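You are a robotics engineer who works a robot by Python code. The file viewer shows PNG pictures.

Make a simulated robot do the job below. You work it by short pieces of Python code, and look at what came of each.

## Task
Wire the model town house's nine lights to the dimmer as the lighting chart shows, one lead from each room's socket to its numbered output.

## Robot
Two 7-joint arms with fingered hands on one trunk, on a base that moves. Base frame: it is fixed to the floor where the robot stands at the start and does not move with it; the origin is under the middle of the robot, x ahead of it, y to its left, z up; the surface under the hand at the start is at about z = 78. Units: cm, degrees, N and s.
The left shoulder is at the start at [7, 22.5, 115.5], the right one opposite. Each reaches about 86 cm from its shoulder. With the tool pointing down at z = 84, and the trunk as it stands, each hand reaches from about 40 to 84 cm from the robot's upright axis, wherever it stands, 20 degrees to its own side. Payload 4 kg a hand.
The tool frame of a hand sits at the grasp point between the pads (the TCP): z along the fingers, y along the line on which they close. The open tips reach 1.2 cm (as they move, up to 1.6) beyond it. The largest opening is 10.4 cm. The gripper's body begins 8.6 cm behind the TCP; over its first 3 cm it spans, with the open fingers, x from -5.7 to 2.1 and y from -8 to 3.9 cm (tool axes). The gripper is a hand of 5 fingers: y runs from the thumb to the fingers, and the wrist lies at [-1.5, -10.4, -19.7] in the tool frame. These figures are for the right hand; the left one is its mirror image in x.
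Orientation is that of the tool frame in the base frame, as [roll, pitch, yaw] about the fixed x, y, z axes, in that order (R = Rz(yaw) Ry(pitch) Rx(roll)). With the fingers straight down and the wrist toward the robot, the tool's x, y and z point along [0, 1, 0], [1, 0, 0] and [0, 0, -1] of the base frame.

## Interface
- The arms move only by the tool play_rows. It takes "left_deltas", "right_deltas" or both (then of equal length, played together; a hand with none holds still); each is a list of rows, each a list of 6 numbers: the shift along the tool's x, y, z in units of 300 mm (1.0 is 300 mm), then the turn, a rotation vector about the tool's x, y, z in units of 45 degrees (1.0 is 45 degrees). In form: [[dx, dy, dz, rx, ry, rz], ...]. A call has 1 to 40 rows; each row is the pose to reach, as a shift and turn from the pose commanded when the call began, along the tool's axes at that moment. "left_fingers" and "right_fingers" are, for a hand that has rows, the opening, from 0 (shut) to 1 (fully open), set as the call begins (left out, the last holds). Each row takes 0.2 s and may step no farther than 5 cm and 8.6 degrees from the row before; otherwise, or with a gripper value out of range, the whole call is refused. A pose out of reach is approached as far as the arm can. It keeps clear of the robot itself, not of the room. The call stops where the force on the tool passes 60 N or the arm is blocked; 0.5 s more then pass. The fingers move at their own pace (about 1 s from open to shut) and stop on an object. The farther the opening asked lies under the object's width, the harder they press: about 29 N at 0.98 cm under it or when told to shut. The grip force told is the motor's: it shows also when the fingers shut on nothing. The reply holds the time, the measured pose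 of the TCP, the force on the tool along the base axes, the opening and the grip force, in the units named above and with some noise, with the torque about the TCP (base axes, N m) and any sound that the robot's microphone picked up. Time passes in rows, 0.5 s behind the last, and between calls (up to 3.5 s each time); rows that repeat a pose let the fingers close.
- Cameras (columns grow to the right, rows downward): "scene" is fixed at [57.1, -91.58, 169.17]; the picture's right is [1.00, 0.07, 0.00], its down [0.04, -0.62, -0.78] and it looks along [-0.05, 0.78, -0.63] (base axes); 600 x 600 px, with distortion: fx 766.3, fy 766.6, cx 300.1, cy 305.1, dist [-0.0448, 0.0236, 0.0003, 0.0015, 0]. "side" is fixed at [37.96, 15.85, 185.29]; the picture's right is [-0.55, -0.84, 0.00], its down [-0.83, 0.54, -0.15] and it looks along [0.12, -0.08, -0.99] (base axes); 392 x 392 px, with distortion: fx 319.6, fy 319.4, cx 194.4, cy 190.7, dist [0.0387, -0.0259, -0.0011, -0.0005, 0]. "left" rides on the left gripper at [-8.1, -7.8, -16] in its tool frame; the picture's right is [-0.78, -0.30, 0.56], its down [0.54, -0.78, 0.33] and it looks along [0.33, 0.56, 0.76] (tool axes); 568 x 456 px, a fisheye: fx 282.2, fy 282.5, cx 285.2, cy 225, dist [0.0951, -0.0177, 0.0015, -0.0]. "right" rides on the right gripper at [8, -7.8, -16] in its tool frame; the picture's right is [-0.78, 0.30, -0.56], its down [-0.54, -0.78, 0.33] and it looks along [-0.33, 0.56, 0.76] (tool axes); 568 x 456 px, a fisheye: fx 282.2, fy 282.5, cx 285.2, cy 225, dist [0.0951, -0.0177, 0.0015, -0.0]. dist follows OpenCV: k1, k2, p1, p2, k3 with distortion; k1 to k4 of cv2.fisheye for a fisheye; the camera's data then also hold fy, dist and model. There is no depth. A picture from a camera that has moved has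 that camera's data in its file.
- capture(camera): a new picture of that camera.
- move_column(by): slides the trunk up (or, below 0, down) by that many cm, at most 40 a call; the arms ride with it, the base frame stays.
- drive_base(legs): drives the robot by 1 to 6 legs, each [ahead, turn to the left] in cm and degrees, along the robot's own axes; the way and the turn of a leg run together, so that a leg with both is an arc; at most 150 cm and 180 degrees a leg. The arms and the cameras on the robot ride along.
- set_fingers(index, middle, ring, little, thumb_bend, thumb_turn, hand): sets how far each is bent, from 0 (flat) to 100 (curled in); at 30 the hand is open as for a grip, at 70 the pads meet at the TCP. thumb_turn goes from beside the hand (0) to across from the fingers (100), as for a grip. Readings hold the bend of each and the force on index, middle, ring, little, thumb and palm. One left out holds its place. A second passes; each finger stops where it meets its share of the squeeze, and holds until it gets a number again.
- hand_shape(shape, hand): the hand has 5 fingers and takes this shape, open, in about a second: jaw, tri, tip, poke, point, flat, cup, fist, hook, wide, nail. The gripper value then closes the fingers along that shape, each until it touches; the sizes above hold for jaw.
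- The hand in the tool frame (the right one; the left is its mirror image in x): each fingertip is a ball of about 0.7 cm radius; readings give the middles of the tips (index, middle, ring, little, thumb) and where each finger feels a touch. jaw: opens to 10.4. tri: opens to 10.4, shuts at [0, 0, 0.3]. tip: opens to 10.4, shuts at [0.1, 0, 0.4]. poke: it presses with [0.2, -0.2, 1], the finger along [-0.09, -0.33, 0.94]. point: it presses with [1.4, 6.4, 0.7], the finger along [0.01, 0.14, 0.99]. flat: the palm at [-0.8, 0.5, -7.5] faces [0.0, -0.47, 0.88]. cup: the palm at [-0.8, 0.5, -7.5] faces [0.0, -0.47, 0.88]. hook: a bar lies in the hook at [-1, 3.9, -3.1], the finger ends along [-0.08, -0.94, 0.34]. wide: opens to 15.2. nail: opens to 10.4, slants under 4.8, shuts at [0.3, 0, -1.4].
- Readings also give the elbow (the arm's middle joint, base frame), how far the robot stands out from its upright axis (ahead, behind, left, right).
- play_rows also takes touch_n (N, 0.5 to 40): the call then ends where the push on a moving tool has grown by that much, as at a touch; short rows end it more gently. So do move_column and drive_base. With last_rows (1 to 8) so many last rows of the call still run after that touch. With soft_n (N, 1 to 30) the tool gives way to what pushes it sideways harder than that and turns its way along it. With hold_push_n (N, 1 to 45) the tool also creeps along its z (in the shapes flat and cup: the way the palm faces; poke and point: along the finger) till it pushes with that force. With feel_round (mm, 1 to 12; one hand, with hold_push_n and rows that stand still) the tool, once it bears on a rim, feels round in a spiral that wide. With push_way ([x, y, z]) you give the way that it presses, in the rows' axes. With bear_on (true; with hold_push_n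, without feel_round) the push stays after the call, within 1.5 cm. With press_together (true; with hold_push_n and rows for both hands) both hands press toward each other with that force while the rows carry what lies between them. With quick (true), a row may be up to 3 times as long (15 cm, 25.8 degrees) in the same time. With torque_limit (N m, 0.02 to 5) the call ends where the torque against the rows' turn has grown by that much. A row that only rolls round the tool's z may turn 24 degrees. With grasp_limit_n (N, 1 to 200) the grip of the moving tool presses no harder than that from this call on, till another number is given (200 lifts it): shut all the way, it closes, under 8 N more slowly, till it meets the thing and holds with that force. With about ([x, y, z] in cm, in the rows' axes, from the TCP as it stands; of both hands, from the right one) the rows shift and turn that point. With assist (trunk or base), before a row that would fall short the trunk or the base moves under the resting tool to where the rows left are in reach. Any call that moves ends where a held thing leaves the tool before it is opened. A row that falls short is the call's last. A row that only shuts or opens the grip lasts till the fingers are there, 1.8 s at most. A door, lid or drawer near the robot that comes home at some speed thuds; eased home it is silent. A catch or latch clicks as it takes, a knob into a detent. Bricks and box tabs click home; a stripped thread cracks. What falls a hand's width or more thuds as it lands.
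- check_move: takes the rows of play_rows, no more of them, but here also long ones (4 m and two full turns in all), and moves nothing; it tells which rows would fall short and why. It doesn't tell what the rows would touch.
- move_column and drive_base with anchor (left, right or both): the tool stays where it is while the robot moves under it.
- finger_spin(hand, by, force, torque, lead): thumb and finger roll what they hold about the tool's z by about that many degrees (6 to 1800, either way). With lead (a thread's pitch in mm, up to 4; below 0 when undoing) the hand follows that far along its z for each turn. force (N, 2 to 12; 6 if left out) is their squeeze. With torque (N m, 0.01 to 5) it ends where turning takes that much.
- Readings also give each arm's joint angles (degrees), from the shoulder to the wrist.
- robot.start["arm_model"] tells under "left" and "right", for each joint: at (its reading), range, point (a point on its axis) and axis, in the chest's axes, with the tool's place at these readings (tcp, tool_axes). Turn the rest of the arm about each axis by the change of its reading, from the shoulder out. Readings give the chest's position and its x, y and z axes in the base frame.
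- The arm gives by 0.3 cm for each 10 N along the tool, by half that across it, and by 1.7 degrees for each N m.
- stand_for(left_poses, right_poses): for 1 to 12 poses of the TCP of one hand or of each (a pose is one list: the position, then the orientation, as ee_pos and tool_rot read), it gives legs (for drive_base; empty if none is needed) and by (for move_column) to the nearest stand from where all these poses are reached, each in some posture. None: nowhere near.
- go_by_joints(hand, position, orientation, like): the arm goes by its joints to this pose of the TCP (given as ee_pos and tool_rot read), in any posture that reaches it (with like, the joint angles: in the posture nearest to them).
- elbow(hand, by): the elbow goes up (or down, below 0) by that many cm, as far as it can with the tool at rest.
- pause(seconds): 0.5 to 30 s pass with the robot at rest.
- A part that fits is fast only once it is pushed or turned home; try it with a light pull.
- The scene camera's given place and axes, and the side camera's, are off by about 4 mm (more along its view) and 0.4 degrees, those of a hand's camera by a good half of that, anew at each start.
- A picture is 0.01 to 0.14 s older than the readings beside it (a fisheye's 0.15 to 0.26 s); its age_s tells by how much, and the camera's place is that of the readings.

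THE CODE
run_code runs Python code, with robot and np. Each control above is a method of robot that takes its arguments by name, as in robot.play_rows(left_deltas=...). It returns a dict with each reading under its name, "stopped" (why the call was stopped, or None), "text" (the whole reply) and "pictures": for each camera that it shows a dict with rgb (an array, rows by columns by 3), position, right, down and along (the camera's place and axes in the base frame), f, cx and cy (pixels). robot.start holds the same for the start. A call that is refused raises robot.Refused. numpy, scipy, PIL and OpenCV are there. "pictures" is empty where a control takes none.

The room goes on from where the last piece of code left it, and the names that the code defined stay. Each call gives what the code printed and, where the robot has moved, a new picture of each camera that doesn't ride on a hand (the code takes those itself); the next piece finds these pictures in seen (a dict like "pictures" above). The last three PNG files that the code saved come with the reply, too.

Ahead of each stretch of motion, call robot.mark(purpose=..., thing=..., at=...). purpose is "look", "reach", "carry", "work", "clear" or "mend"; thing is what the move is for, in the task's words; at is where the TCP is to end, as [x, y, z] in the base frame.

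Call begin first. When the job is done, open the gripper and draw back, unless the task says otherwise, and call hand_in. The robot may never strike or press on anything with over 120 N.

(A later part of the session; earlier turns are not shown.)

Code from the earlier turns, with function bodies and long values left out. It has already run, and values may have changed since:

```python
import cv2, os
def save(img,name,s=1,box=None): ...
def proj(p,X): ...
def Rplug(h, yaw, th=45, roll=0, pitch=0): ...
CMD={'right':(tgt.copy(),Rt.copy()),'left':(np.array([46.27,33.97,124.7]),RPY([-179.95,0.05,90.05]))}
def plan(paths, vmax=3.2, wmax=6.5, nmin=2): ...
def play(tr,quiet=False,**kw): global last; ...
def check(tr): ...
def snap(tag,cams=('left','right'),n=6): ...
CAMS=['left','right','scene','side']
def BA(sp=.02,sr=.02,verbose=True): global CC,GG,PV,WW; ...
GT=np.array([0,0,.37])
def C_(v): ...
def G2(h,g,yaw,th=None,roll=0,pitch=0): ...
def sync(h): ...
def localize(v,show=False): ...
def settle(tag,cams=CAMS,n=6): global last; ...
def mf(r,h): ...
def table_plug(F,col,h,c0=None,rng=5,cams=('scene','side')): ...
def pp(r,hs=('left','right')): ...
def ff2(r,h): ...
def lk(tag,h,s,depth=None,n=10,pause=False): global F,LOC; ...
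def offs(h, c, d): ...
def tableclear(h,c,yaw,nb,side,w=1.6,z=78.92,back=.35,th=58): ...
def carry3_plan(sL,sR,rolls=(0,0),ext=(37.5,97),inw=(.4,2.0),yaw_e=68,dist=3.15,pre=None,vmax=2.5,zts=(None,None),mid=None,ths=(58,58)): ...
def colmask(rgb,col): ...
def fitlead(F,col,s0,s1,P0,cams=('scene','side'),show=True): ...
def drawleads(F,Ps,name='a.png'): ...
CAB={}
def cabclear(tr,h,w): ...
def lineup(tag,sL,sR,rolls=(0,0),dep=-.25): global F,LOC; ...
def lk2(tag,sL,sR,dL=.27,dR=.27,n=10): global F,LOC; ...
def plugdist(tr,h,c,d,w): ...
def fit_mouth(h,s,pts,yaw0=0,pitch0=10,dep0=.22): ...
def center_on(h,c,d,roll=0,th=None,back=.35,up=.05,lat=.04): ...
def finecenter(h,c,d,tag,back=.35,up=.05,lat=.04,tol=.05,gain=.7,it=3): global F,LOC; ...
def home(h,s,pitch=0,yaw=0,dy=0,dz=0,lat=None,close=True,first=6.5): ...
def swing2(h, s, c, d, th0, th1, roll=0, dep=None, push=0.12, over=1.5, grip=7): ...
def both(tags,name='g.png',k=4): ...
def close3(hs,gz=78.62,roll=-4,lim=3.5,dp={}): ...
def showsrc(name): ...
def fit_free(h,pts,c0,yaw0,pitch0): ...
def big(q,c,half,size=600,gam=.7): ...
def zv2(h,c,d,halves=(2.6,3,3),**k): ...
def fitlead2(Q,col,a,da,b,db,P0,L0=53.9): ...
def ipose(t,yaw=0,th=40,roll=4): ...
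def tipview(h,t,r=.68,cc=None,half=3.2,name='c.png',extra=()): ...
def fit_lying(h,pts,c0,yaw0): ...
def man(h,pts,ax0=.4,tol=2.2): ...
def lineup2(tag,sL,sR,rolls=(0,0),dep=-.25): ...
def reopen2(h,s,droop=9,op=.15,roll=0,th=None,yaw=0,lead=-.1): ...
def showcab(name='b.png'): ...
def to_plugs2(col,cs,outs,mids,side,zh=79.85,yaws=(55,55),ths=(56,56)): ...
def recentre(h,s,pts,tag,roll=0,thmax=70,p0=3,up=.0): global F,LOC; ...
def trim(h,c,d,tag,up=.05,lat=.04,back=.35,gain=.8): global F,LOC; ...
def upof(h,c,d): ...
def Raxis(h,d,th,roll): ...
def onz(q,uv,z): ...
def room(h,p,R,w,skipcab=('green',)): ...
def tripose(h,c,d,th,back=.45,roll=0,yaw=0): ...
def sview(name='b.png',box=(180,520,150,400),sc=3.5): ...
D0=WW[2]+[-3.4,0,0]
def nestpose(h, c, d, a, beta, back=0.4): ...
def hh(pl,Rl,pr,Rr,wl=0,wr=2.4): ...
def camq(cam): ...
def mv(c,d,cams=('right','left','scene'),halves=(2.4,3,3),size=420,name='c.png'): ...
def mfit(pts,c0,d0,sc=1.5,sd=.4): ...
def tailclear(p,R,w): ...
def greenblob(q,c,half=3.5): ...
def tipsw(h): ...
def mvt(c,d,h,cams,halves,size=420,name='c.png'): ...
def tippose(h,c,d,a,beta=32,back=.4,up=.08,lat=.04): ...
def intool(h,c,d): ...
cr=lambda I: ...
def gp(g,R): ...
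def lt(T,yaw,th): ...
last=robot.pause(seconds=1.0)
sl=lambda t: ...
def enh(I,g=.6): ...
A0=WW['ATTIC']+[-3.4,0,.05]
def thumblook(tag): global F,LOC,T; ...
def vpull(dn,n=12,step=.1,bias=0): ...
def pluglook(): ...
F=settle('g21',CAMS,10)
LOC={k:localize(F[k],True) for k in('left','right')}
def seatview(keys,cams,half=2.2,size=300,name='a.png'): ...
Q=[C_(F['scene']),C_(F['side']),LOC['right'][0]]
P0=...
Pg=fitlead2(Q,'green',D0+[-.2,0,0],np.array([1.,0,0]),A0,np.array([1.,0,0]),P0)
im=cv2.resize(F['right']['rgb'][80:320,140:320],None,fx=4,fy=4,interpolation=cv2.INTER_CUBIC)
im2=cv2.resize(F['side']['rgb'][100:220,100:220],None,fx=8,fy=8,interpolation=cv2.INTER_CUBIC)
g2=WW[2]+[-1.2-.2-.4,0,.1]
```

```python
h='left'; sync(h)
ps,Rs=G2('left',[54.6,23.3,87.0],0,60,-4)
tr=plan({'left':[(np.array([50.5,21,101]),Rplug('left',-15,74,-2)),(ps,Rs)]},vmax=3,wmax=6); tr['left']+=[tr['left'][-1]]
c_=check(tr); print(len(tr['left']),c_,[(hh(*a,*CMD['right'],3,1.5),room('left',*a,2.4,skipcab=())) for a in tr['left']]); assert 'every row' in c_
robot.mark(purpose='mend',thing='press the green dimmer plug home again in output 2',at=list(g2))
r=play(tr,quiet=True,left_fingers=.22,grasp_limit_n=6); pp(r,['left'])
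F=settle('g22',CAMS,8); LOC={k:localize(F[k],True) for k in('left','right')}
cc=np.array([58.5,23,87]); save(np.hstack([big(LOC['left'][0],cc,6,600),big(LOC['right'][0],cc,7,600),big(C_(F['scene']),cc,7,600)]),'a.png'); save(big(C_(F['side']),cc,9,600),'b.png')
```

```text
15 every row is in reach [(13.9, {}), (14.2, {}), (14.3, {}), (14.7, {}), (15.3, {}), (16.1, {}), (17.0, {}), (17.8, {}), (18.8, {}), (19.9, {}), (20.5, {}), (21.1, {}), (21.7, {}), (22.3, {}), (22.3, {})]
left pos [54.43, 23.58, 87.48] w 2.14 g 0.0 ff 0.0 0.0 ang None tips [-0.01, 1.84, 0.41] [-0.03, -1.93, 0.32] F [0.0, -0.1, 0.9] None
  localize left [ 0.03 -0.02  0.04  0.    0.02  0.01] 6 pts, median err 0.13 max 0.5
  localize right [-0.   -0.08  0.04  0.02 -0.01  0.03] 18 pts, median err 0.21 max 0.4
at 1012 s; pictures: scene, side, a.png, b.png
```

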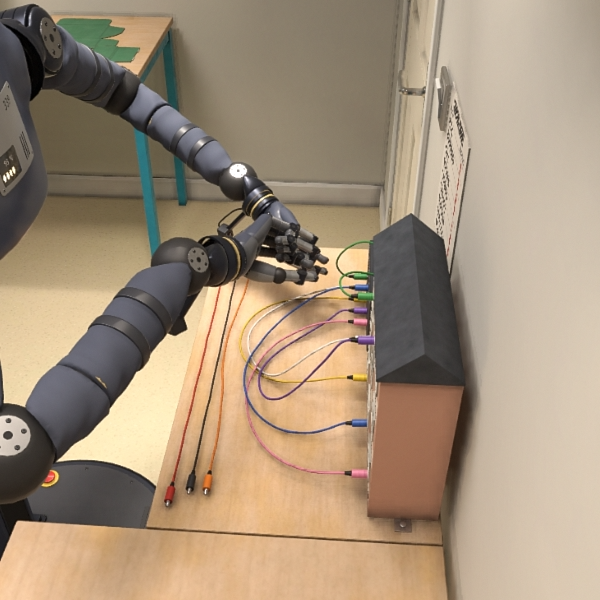

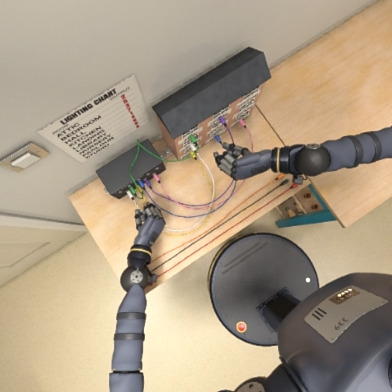

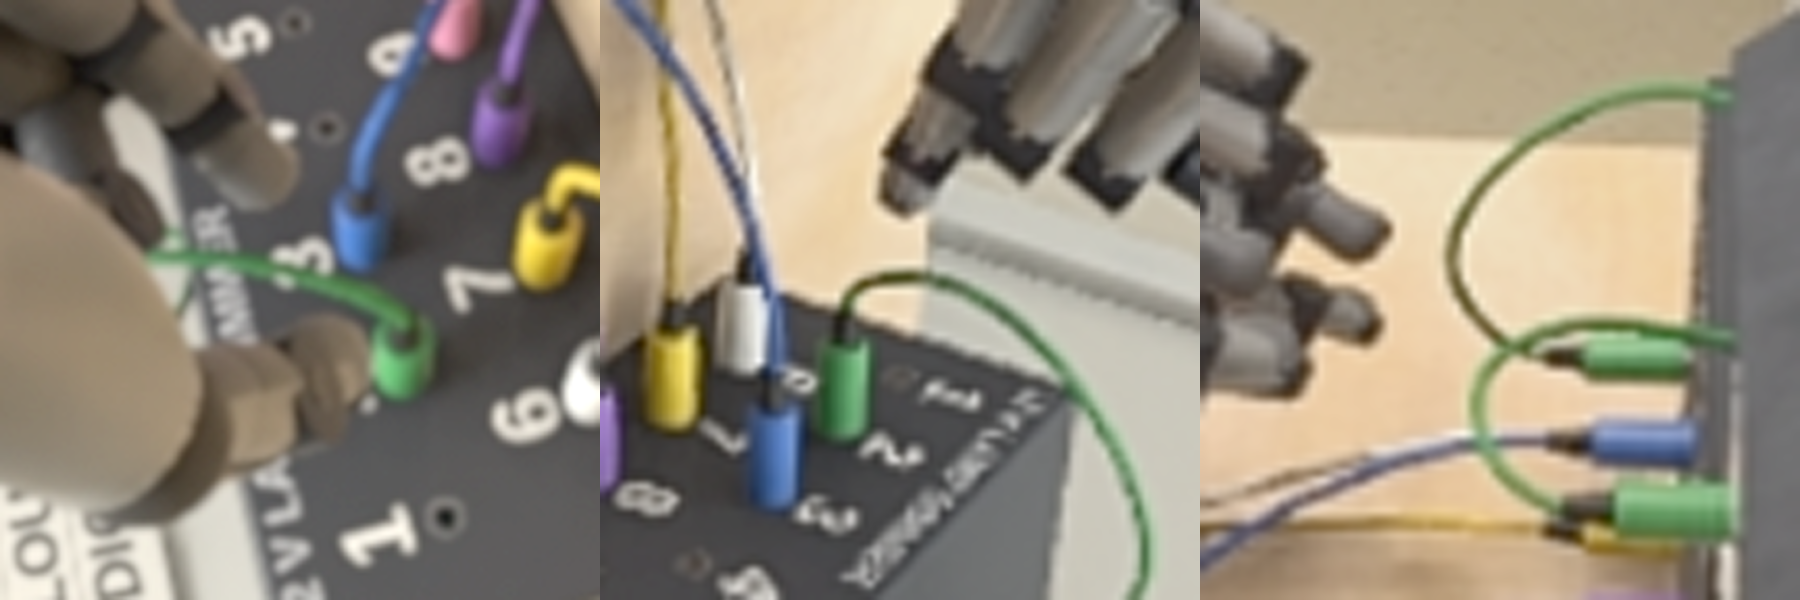

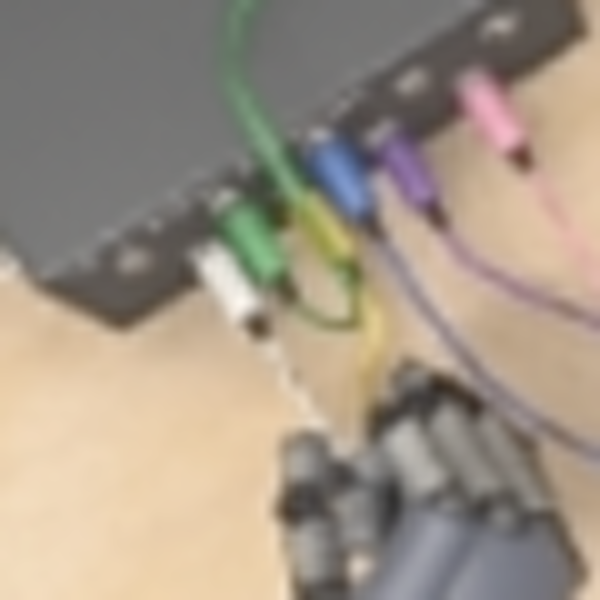

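```python
Q=[C_(F['scene']),C_(F['side']),LOC['right'][0],LOC['left'][0]]
P0=[[58,23.1,85.7],[57.2,22.2,87.8],[57.5,21.6,90.2],[59,21.4,92.4],[62,21.3,94.0],[65.4,20.3,92.1],[68.3,17.7,89.5],[71.5,14.5,90.3],[71.6,14.7,93],[66,14,94.5],[61.8,11,95.6],[57.8,5,98.1]]
# arch by triangulation: scene curve against side and left cameras
def overlay(P,cc,half,cams=('left','right','scene','side'),size=450,name='a.png'):
    ims=[]
    for cam in cams:
        q=camq(cam); uv=proj(q,np.array(cc,float)); m=int(np.linalg.norm(proj(q,np.array(cc,float)+np.array(q['right'])*half)-uv))+1; u0,v0=int(uv[0])-m,int(uv[1])-m; k=size/(2*m)
        im=big(q,cc,half,size).copy()
        for p_ in (proj(q,np.array(P))-[u0,v0]+.5)*k-.5:
            if np.all(np.abs(p_)<3000): cv2.circle(im,tuple(np.round(p_).astype(int).tolist()),2,(255,0,0),-1)
        ims.append(im)
    save(np.hstack(ims),name)
Pg2=fitlead2(Q,'green',D0+[-.2,0,0],np.array([1.,0,0]),A0,np.array([1.,0,0]),P0)
print(Pg2[:24:2].round(1)); overlay(Pg2[:26],[58.5,23,88],7)
```

```text
green length 54.0
[[59.5 23.6 85.1]
 [58.5 23.2 85.8]
 [57.8 22.8 86.6]
 [57.3 22.4 87.7]
 [57.1 22.1 88.8]
 [57.2 21.8 89.9]
 [57.5 21.5 91. ]
 [58.1 21.3 92.1]
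 [58.9 21.2 93. ]
 [59.9 21.2 93.8]
 [61.1 21.2 94.3]
 [62.2 21.2 94.5]]
at 1012 s; pictures: a.png
```

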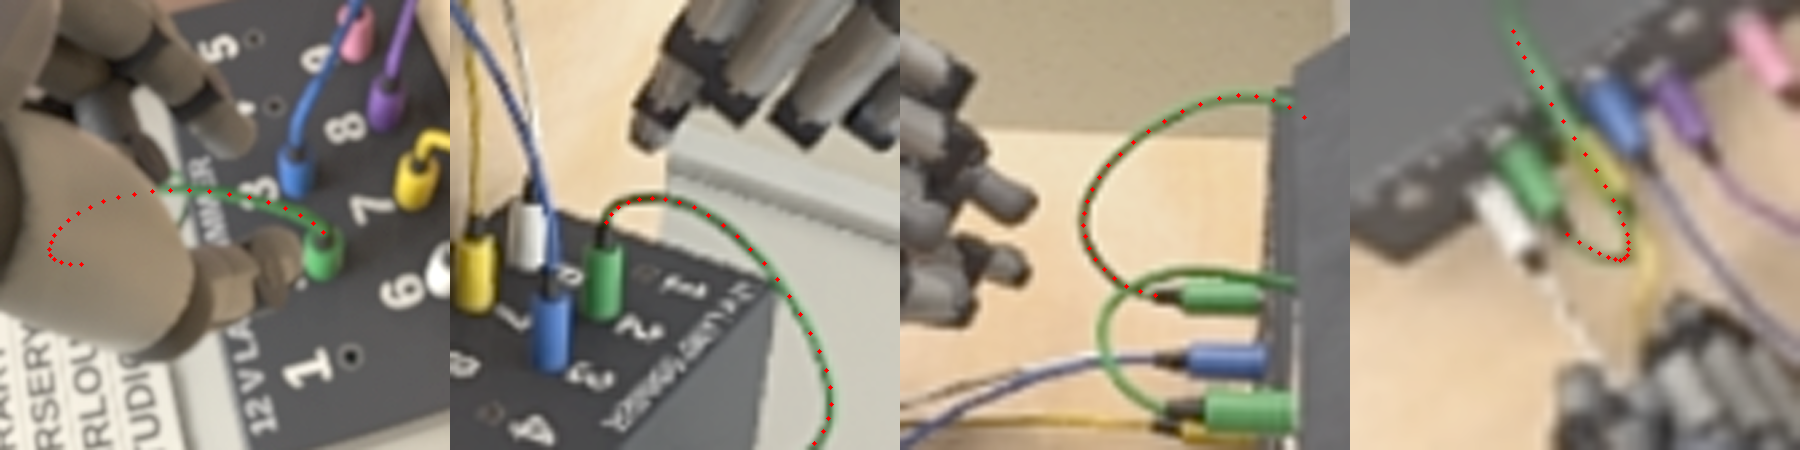

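```python
CAB['green']=Pg2; sync(h)
W=[G2('left',[56.6,23.0,85.9],0,60,-4),G2('left',[59,23.3,85.5],0,60,-4),G2('left',[61.25,23.62,85.25],0,60,-4)]
tr=plan({'left':W},vmax=1.0,wmax=5); tr['left']+=[tr['left'][-1]]
print([room('left',*a,1.8,skipcab=()) for a in tr['left']])
r=play(tr,quiet=True,left_fingers=.175,touch_n=3); pp(r,['left'])
lk('g23','left',2,.75,pause=True)
cc=np.array([59,23,87]); save(np.hstack([big(LOC['left'][0],cc,6,600),big(LOC['right'][0],cc,7,600),big(C_(F['scene']),cc,7,600)]),'a.png')
```

```text
[{}, {}, {}, {'green': 0.77}, {'blue': 0.69, 'green': -0.02}, {2: 0.47, 3: 0.73, 'blue': 0.55, 'green': -0.81}, {2: 0.44, 3: 0.45, 'blue': 0.46, 'green': -0.58}, {2: 0.32, 3: 0.29, 'blue': 0.42, 'green': -0.72}, {2: 0.24, 3: 0.26, 'blue': 0.43, 'green': -0.73}, {2: 0.24, 3: 0.26, 'blue': 0.43, 'green': -0.73}]
left pos [60.87, 23.71, 85.07] w 1.92 g 0.1 ff 0.1 0.1 ang None tips [0.04, 1.6, 0.4] [0.01, -1.69, 0.3] F [-1.0, -0.1, 0.9] None
left rigid tip [ 0.5   0.05 -0.15] tool [60.73 23.68 85.26] reading [60.84, 23.72, 85.08] cmd [60.93 23.63 85.43]
   left relief end, rear, front, tip: [[197, 114], [209, 171], [236, 288], [244, 328]]
   right relief end, rear, front, tip: [[239, 52], [233, 134], [220, 325], [215, 397]]
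   scene relief end, rear, front, tip: [[35, 212], [123, 216], [333, 225], [416, 228]]
at 1016 s; pictures: scene, side, c.png, a.png
```

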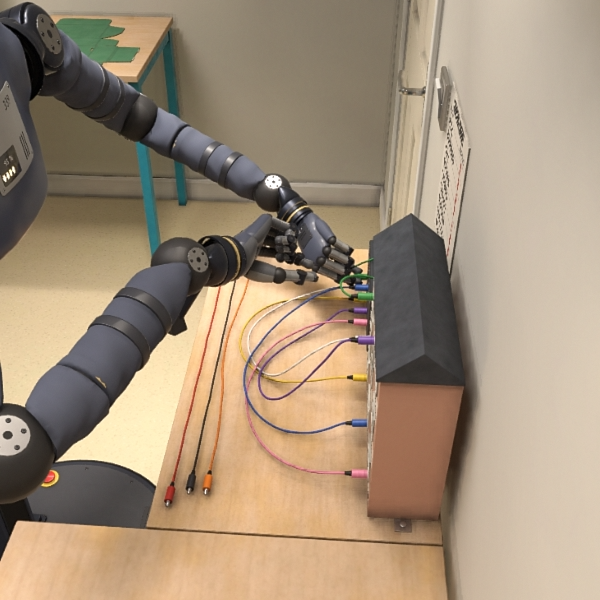

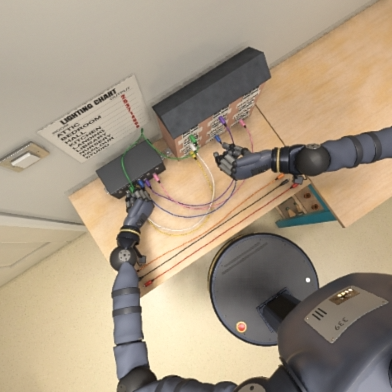

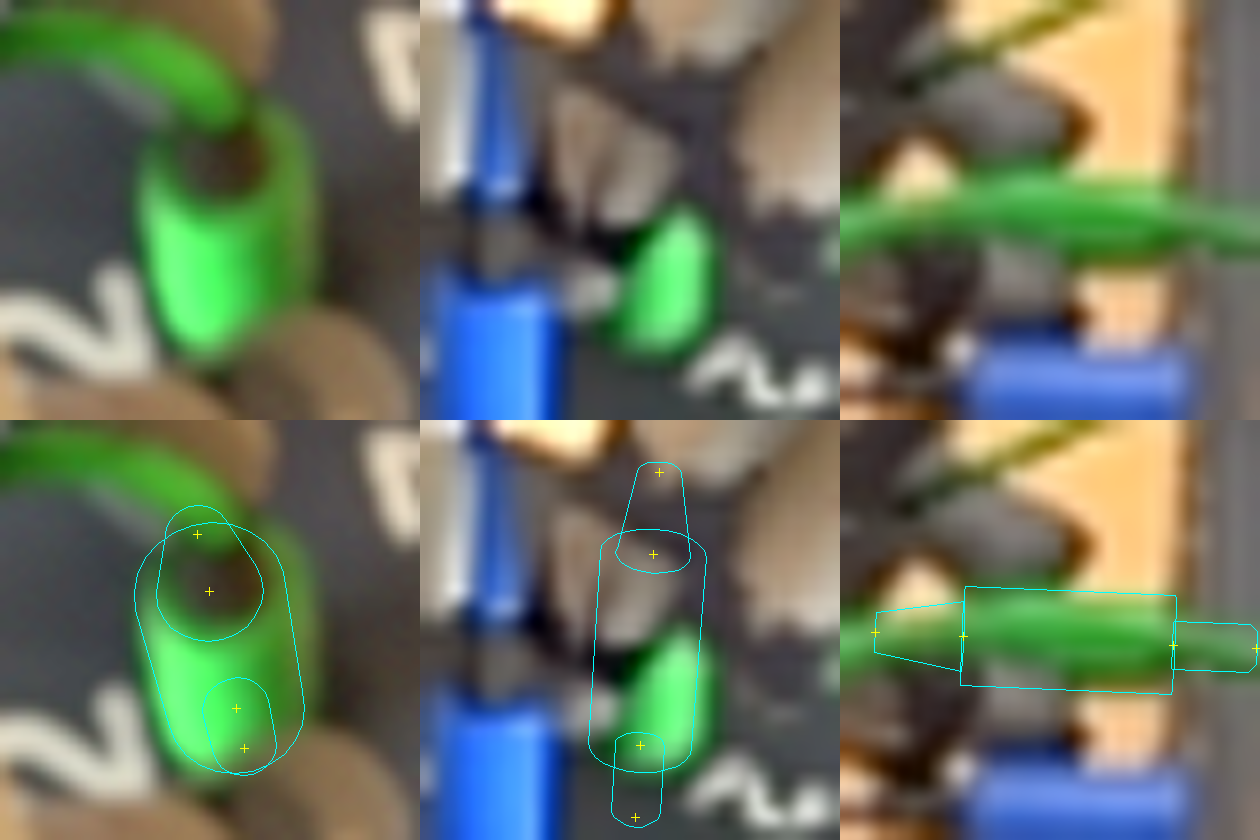

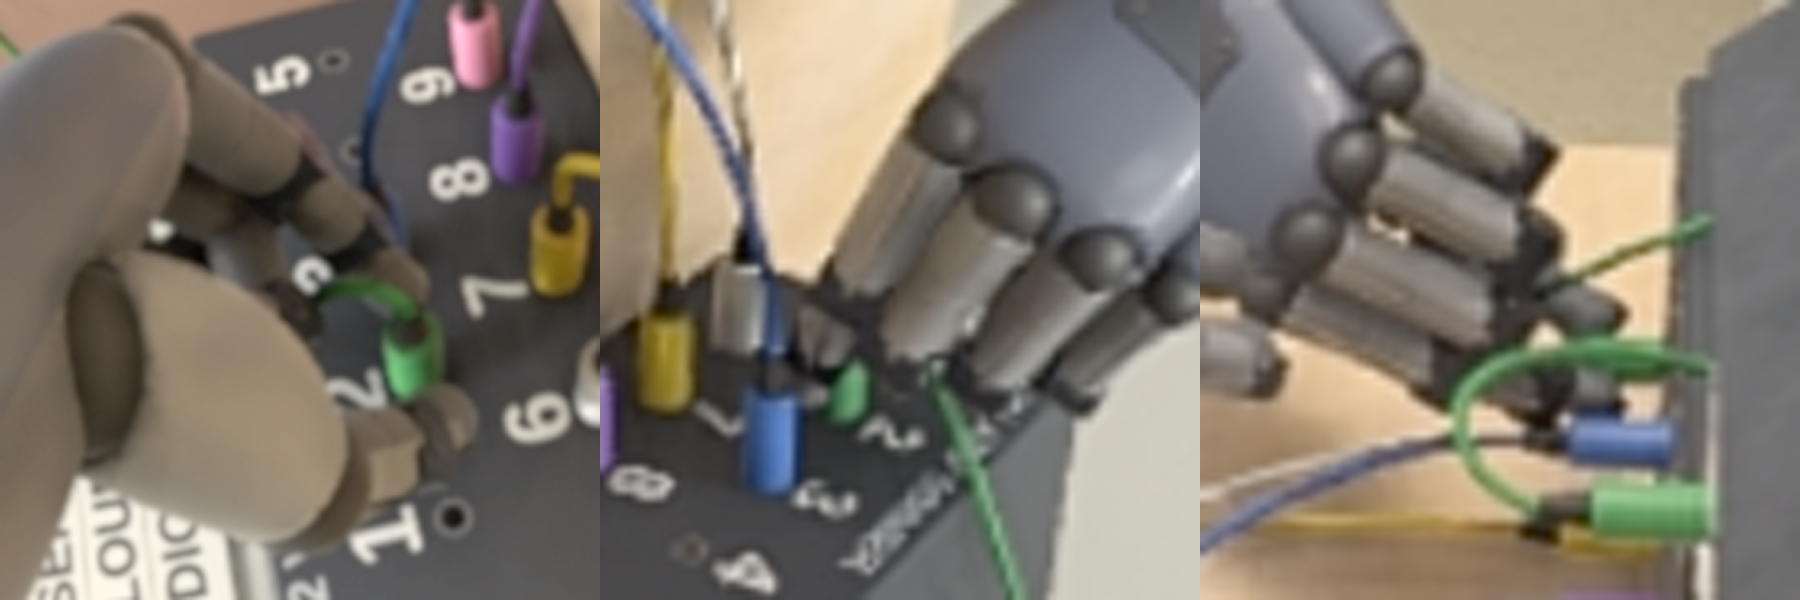

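```python
c,d=fit_mouth(h,2,[('left',-2.2,222,108,6),('left',-1.2,226,165,3),('left',1.2,238,290,5),('right',1.2,228,328,8)],0,0,.75)
print(upof(h,c,d))
```

```text
res [-0.2 -0.3  0.1  0.2 -0.1 -0.3  0.3  0.1  0.   0.1  0.1  0.1 -0.1] c [61.67 23.57 85.05] yaw,pitch 0.4 2.8 depth 0.76 rear-axis [-0.01 -0.13]
   plug from G: across 0.09 (want .04) up -0.06 (want -.05) pinch behind middle 0.62
(np.float64(-0.05545687859240207), np.float64(0.09421957064415112))
at 1016 s; pictures: none, as the robot has not moved
```

```python
ok=home(h,2,pitch=0,yaw=0,dy=-.03,dz=.05,close=True); print(ok)
lk('g24',h,2,.95)
```

```text
left closed (5.1, 4.2) [-0.33, -0.59, 0.29]
left press: moved [ 0.1  -0.1   0.33] F [-2.5, -0.4, -0.7] g 12.7 ff 13.1 12.4 ang [0, 0] tips [-0.15, 1.04, 0.33] [0.02, -1.14, 0.32] ['stopped in row 6 (left hand): the force on the tool changed by as much']
left press: moved [ 0.17 -0.06 -0.12] F [-7.3, 0.1, 1.2] g 20.9 ff 21.9 22.2 ang [-6, -8] tips [-0.11, 0.91, 0.44] [0.0, -1.08, 0.24] ['stopped in row 10 (left hand): the force on the tool changed by as muc']
False
left rigid tip [ 0.88 -0.08 -0.07] tool [61.11 23.58 85.33] reading [61.13, 23.52, 85.34] cmd [61.43 23.52 85.3 ]
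   left relief end, rear, front, tip: [[199, 111], [211, 170], [237, 291], [245, 333]]
   right relief end, rear, front, tip: [[235, 40], [229, 122], [215, 311], [211, 383]]
   scene relief end, rear, front, tip: [[36, 213], [124, 217], [334, 225], [417, 229]]
at 1023 s; pictures: scene, side, c.png
```

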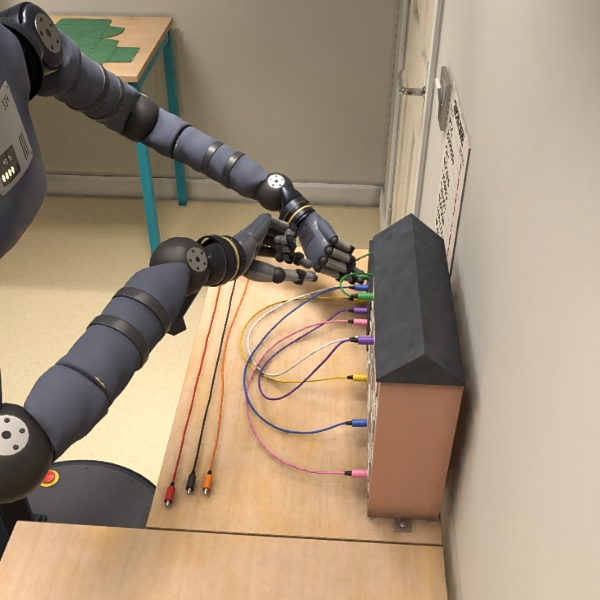

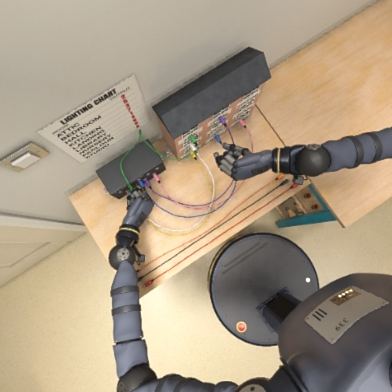

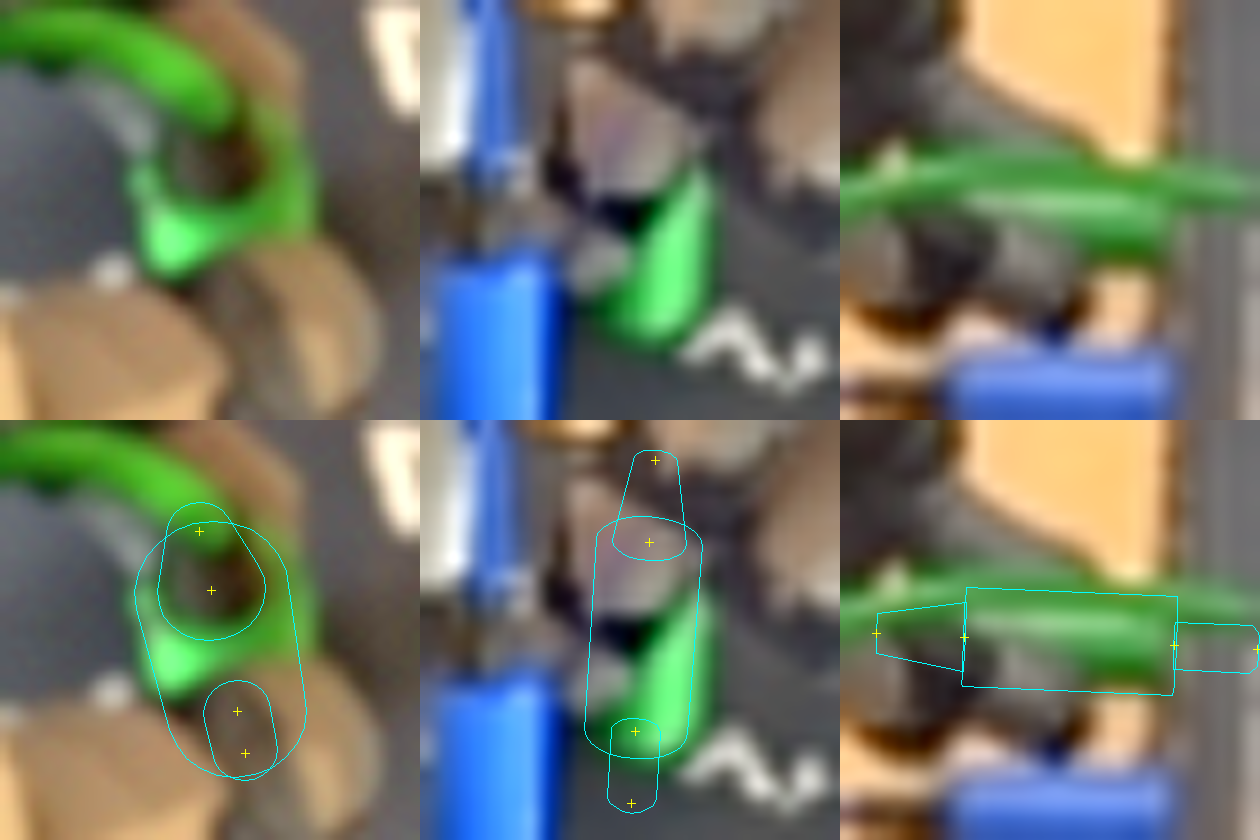

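```python
print(mf(last,h),ff2(last,h))
p,R=CMD[h]; fx=mf(last,h)[0]; dx=(2.5-fx)/13
r=play({h:[(p-np.array([1,.15,0])*dx*s,R) for s in(.35,.7,1,1,1)]},quiet=True,grasp_limit_n=10); print(mf(r,h),ff2(r,h),r['left_ee_pos'])
lk('g25',h,2,.95)
```

```text
[-6.31, -0.14, 1.07] (12.4, 11.6)
[4.1, -0.92, 0.3] (9.8, 9.0) [61.0, 23.48, 85.47]
left rigid tip [ 0.69 -0.08 -0.07] tool [60.92 23.58 85.33] reading [61.0, 23.48, 85.47] cmd [60.75 23.42 85.3 ]
   left relief end, rear, front, tip: [[201, 114], [213, 172], [238, 290], [247, 331]]
   right relief end, rear, front, tip: [[244, 45], [238, 127], [225, 317], [220, 389]]
   scene relief end, rear, front, tip: [[36, 213], [124, 217], [334, 225], [417, 229]]
at 1024 s; pictures: scene, side, c.png
```

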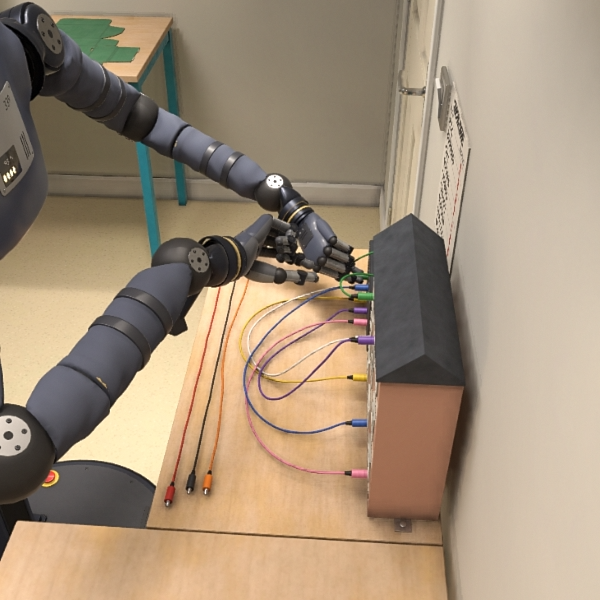

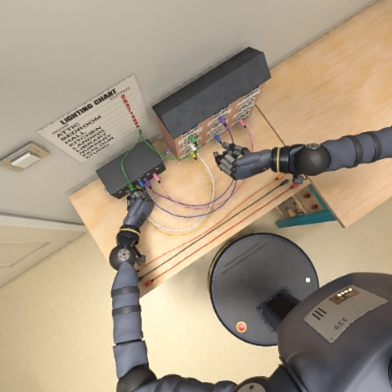

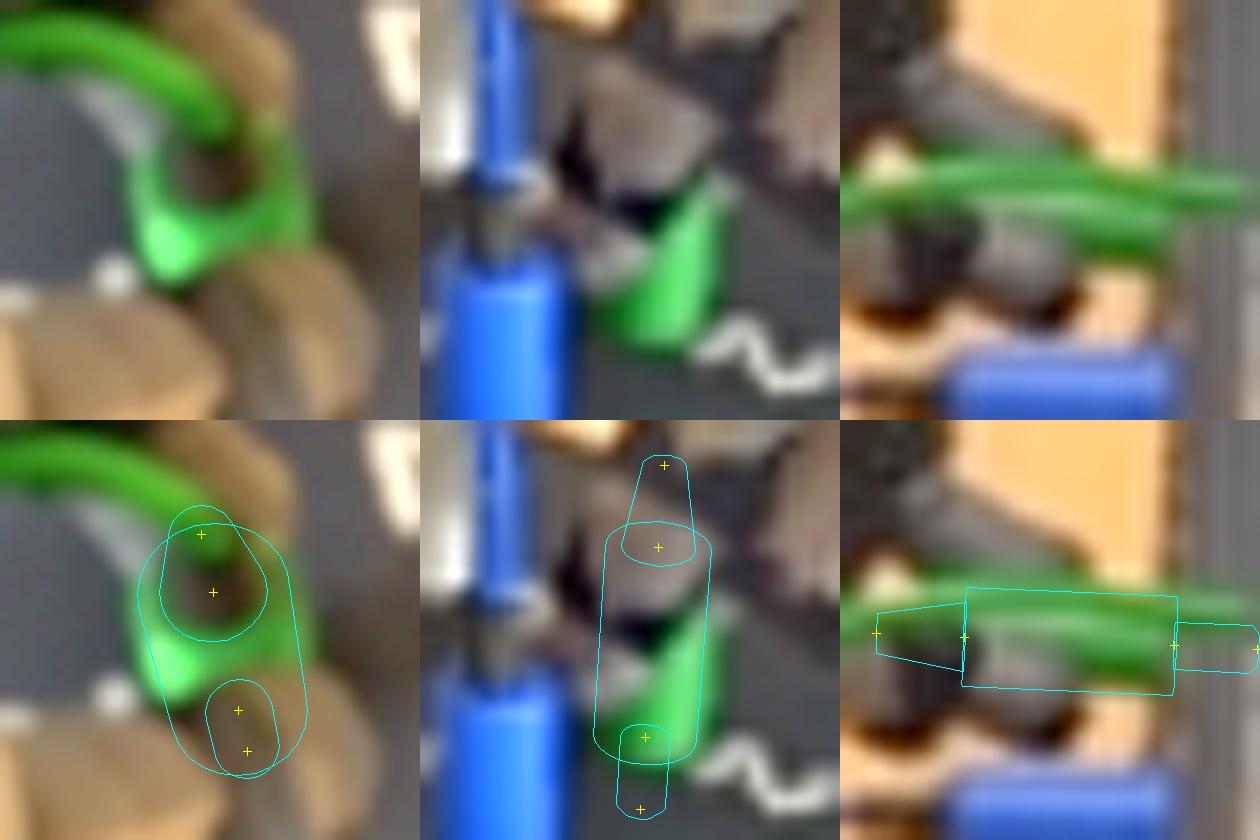

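```python
p,R=CMD[h]
robot.mark(purpose='clear',thing='green lead, dimmer plug let go',at=[54,23.3,87.5])
r=play({h:[(p+[.2,.12,0],R)]*2},quiet=True,left_fingers=.17)
W=[G2('left',[59,23.4,85.6],0,60,-4),G2('left',[56,23.3,86.4],0,60,-4),G2('left',[53,24.5,88],8,59,-3)]
tr=plan({'left':W},vmax=1.6,wmax=5); r=play(tr,quiet=True); pp(r,['left'])
F=settle('g26',CAMS,8); LOC={k:localize(F[k],True) for k in('left','right')}
seatview([2,3,8,9,'ATTIC','STUDIO'],('scene','right'))
for n in('table_plug','hover_look','descend','close3','lift2','extract','carry2_plan','gpose'): showsrc(n)
```

```text
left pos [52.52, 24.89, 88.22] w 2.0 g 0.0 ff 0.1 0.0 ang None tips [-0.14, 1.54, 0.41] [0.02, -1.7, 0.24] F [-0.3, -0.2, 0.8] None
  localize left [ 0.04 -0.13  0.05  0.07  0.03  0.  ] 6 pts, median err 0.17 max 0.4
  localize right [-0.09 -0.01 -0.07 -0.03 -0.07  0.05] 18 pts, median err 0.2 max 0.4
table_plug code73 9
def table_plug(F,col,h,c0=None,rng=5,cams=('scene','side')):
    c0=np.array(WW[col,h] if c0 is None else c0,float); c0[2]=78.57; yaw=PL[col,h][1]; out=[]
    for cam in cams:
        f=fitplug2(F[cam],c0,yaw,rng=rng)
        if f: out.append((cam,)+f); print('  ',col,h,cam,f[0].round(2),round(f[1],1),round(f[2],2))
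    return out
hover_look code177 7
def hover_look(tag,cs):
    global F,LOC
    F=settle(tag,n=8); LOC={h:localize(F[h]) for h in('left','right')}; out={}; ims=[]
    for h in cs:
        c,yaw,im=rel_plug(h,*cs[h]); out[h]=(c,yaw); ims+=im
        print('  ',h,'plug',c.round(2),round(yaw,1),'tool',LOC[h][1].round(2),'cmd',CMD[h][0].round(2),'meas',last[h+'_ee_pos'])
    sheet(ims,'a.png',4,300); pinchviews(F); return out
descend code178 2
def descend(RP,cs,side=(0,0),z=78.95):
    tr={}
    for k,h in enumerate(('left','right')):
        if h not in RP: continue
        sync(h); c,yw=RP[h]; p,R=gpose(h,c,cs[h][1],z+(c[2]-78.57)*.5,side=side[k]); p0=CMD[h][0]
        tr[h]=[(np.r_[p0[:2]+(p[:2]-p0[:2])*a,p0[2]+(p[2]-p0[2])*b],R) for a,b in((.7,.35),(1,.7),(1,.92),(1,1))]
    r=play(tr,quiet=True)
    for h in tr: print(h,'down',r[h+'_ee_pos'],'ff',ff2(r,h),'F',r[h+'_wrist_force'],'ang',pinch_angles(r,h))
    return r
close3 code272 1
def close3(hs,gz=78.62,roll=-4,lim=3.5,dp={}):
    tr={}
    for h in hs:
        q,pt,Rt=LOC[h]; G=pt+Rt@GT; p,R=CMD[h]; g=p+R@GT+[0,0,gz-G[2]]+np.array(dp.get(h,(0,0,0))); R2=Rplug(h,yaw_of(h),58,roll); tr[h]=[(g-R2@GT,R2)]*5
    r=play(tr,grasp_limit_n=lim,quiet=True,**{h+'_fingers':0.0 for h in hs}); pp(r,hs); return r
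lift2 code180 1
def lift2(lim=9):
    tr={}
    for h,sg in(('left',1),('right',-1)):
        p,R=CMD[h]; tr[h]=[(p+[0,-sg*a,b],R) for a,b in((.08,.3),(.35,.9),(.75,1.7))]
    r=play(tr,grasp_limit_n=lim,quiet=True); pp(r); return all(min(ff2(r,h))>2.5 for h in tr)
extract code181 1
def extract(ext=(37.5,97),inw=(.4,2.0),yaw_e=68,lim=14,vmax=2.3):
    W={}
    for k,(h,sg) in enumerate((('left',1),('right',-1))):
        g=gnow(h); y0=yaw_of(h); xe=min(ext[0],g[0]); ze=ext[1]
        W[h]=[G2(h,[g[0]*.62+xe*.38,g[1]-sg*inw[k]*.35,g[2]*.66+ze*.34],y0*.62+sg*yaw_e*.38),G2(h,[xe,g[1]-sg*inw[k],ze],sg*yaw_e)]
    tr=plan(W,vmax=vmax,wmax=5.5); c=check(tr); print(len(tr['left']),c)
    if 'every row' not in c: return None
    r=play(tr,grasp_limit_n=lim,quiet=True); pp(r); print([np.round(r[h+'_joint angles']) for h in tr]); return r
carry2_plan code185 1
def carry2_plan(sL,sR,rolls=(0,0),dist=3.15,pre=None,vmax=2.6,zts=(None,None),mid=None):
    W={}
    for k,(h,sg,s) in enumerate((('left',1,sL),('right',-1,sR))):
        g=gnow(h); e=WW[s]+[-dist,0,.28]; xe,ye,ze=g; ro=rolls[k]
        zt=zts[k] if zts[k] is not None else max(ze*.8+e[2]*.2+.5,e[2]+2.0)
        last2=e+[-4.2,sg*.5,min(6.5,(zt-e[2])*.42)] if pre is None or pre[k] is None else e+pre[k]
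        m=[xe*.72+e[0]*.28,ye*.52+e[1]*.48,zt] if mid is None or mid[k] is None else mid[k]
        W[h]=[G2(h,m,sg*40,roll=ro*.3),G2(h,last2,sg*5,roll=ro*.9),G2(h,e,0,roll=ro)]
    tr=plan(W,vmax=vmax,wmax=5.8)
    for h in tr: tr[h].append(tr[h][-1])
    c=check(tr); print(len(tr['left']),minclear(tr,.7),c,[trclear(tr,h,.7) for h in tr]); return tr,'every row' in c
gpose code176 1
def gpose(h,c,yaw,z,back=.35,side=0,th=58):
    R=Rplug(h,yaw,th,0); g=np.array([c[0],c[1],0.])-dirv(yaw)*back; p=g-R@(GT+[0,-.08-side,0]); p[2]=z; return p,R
at 1028 s; pictures: scene, side, a.png
```

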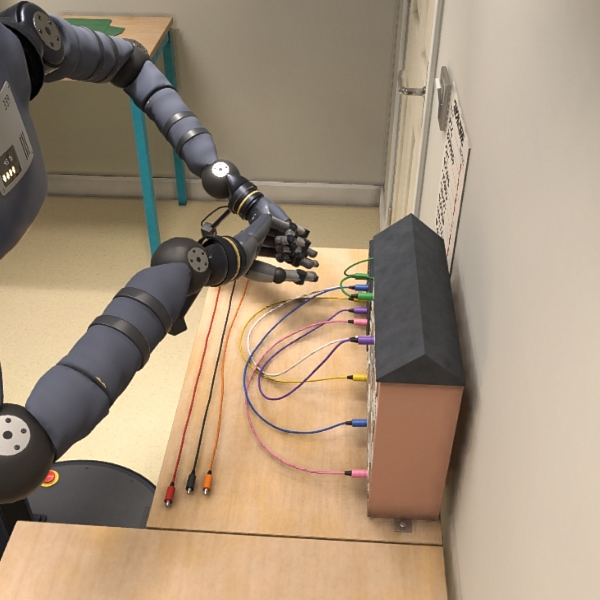

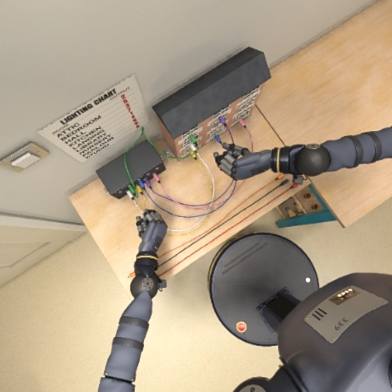

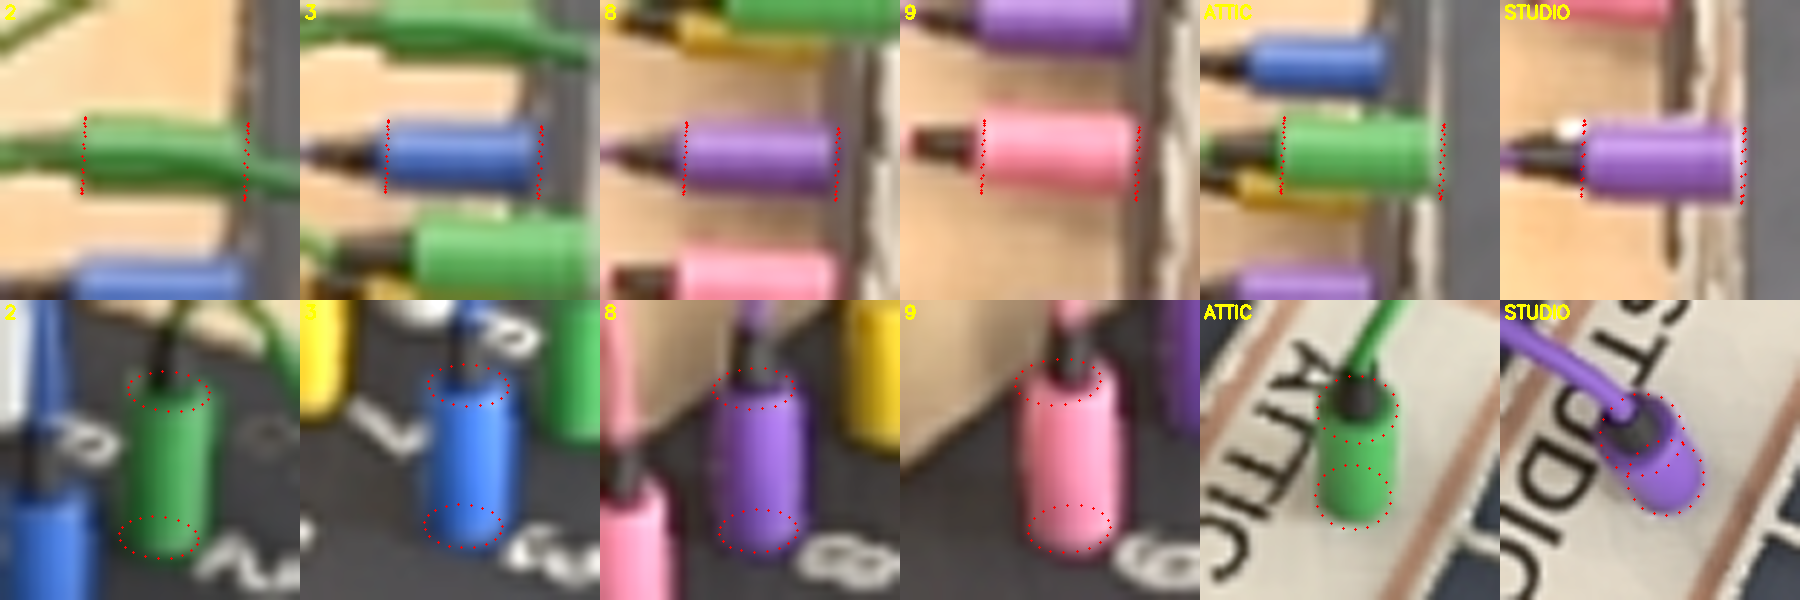

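```python
F0=snap('g27',('scene','side'),10)
for col,cl,cr in(('orange',(39.7,38.1),(39.6,-20.5)),('black',(37.15,38.1),(37.15,-20.4)),('red',(34.4,35.7),(34.35,-22.7))):
    table_plug(F0,col,'left',[*cl,78.57],3); table_plug(F0,col,'right',[*cr,78.57],3)
showcab('b.png'); showsrc('rel_plug'); showsrc('own_fit'); showsrc('nominal'); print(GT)
```

```text
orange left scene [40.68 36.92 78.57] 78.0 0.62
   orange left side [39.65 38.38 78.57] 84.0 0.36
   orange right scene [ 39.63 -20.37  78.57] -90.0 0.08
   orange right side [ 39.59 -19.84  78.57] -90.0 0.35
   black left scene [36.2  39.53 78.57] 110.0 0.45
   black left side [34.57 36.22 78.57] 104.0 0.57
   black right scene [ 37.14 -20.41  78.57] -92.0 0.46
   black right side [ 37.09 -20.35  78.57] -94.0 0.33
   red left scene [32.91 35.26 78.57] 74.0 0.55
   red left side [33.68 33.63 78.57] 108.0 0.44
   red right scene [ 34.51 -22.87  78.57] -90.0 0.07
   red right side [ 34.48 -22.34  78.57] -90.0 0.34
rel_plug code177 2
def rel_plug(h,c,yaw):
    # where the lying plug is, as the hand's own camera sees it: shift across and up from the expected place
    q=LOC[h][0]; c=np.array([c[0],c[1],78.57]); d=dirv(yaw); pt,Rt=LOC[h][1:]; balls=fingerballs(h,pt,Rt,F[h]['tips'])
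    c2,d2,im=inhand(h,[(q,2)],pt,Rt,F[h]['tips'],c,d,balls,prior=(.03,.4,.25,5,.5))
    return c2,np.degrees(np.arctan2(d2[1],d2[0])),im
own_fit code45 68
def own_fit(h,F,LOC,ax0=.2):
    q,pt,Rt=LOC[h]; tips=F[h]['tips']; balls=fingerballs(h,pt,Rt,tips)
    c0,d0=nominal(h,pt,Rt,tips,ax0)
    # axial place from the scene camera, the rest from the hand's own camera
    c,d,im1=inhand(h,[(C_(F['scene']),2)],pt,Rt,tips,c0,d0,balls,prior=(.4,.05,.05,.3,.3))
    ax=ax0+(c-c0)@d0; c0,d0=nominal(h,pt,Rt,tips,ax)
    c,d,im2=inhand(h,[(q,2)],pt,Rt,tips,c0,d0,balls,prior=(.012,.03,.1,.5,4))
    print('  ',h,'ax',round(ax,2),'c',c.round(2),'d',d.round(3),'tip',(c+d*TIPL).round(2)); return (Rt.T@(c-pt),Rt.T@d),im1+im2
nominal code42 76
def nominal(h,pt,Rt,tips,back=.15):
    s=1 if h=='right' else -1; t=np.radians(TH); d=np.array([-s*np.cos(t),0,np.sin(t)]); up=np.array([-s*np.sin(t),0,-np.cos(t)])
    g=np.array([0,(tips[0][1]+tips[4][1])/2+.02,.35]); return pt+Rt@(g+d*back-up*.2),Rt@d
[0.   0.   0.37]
at 1028 s; pictures: b.png
```

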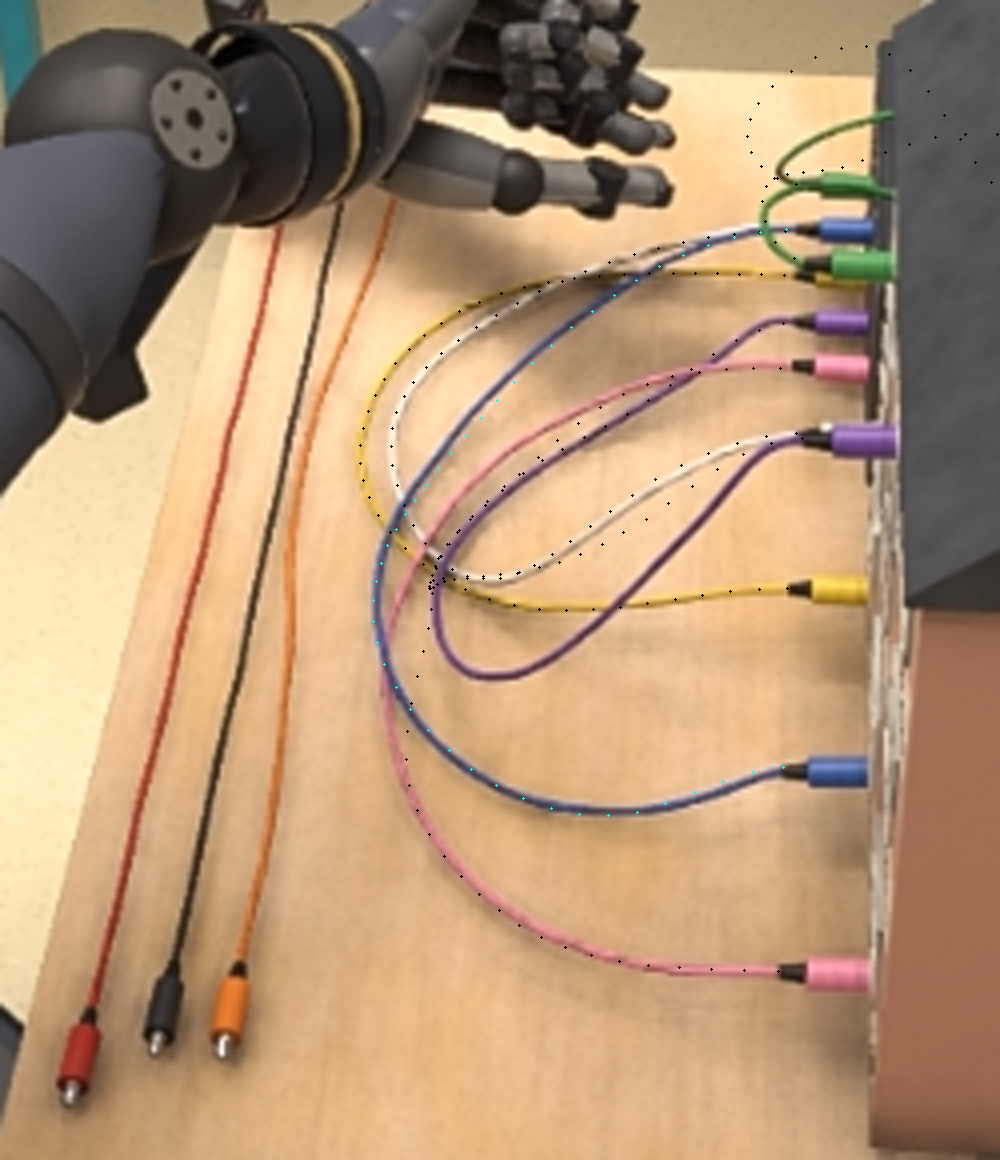

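```python
Q=[C_(F0['scene']),C_(F0['side']),LOC['right'][0]]
ex=np.array([1.,0,0])
for col,a,b in(('purple',8,'STUDIO'),('white',6,'NURSERY'),('blue',3,'HALL'),('pink',9,'PARLOUR')):
    P=CAB[col]; a_,b_=WW[a]+[-3.4,0,0],WW[b]+[-3.4,0,0]
    if np.linalg.norm(P[0]-a_)>np.linalg.norm(P[0]-b_): P=P[::-1]
    CAB[col]=fitlead2(Q,col,a_,ex,b_,ex,P[np.linspace(0,len(P)-1,10).astype(int)[1:-1]])
P0=[[58.4,23.3,86],[58.6,23,87.8],[60.5,22.5,89.6],[63,22,90.3],[66,21,90.2],[69,18,89.6],[71.5,14.5,90.3],[71.6,14.7,93],[66,14,94.5],[61.8,11,95.6],[57.8,5,98.1]]
CAB['green']=fitlead2(Q+[LOC['left'][0]],'green',D0,ex,A0,ex,P0)
showcab('b.png'); overlay(CAB['green'],[60,18,90],12); print(CAB['purple'][::5].round(1)); print(CAB['green'][:24:2].round(1))
```

```text
purple length 56.5
white length 54.4
blue length 54.7
pink length 53.8
green length 50.0
[[ 59.7  18.5  81.1]
 [ 56.8  17.6  80.3]
 [ 54.3  15.9  79.1]
 [ 51.8  14.1  78.3]
 [ 49.5  12.   78.1]
 [ 47.5   9.6  78.2]
 [ 45.9   6.8  78.4]
 [ 45.    3.9  78.8]
 [ 44.9   0.8  79.6]
 [ 45.3  -2.1  80.9]
 [ 45.7  -4.3  83. ]
 [ 46.   -6.   85.6]
 [ 46.1  -7.8  88.3]
 [ 46.6  -9.7  90.8]
 [ 48.4 -10.5  92.8]
 [ 51.3 -10.5  94.5]
 [ 54.4 -10.   96. ]
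 [ 57.3  -9.5  97.5]]
[[59.7 23.6 85.1]
 [59.3 23.3 86.1]
 [59.3 22.8 87.1]
 [59.4 22.3 88.1]
 [59.7 21.7 89. ]
 [60.2 21.1 89.9]
 [60.9 20.7 90.6]
 [61.7 20.4 91.3]
 [62.7 20.3 91.7]
 [63.7 20.4 91.9]
 [64.9 20.5 92. ]
 [66.  20.6 91.8]]
at 1028 s; pictures: b.png, a.png
```

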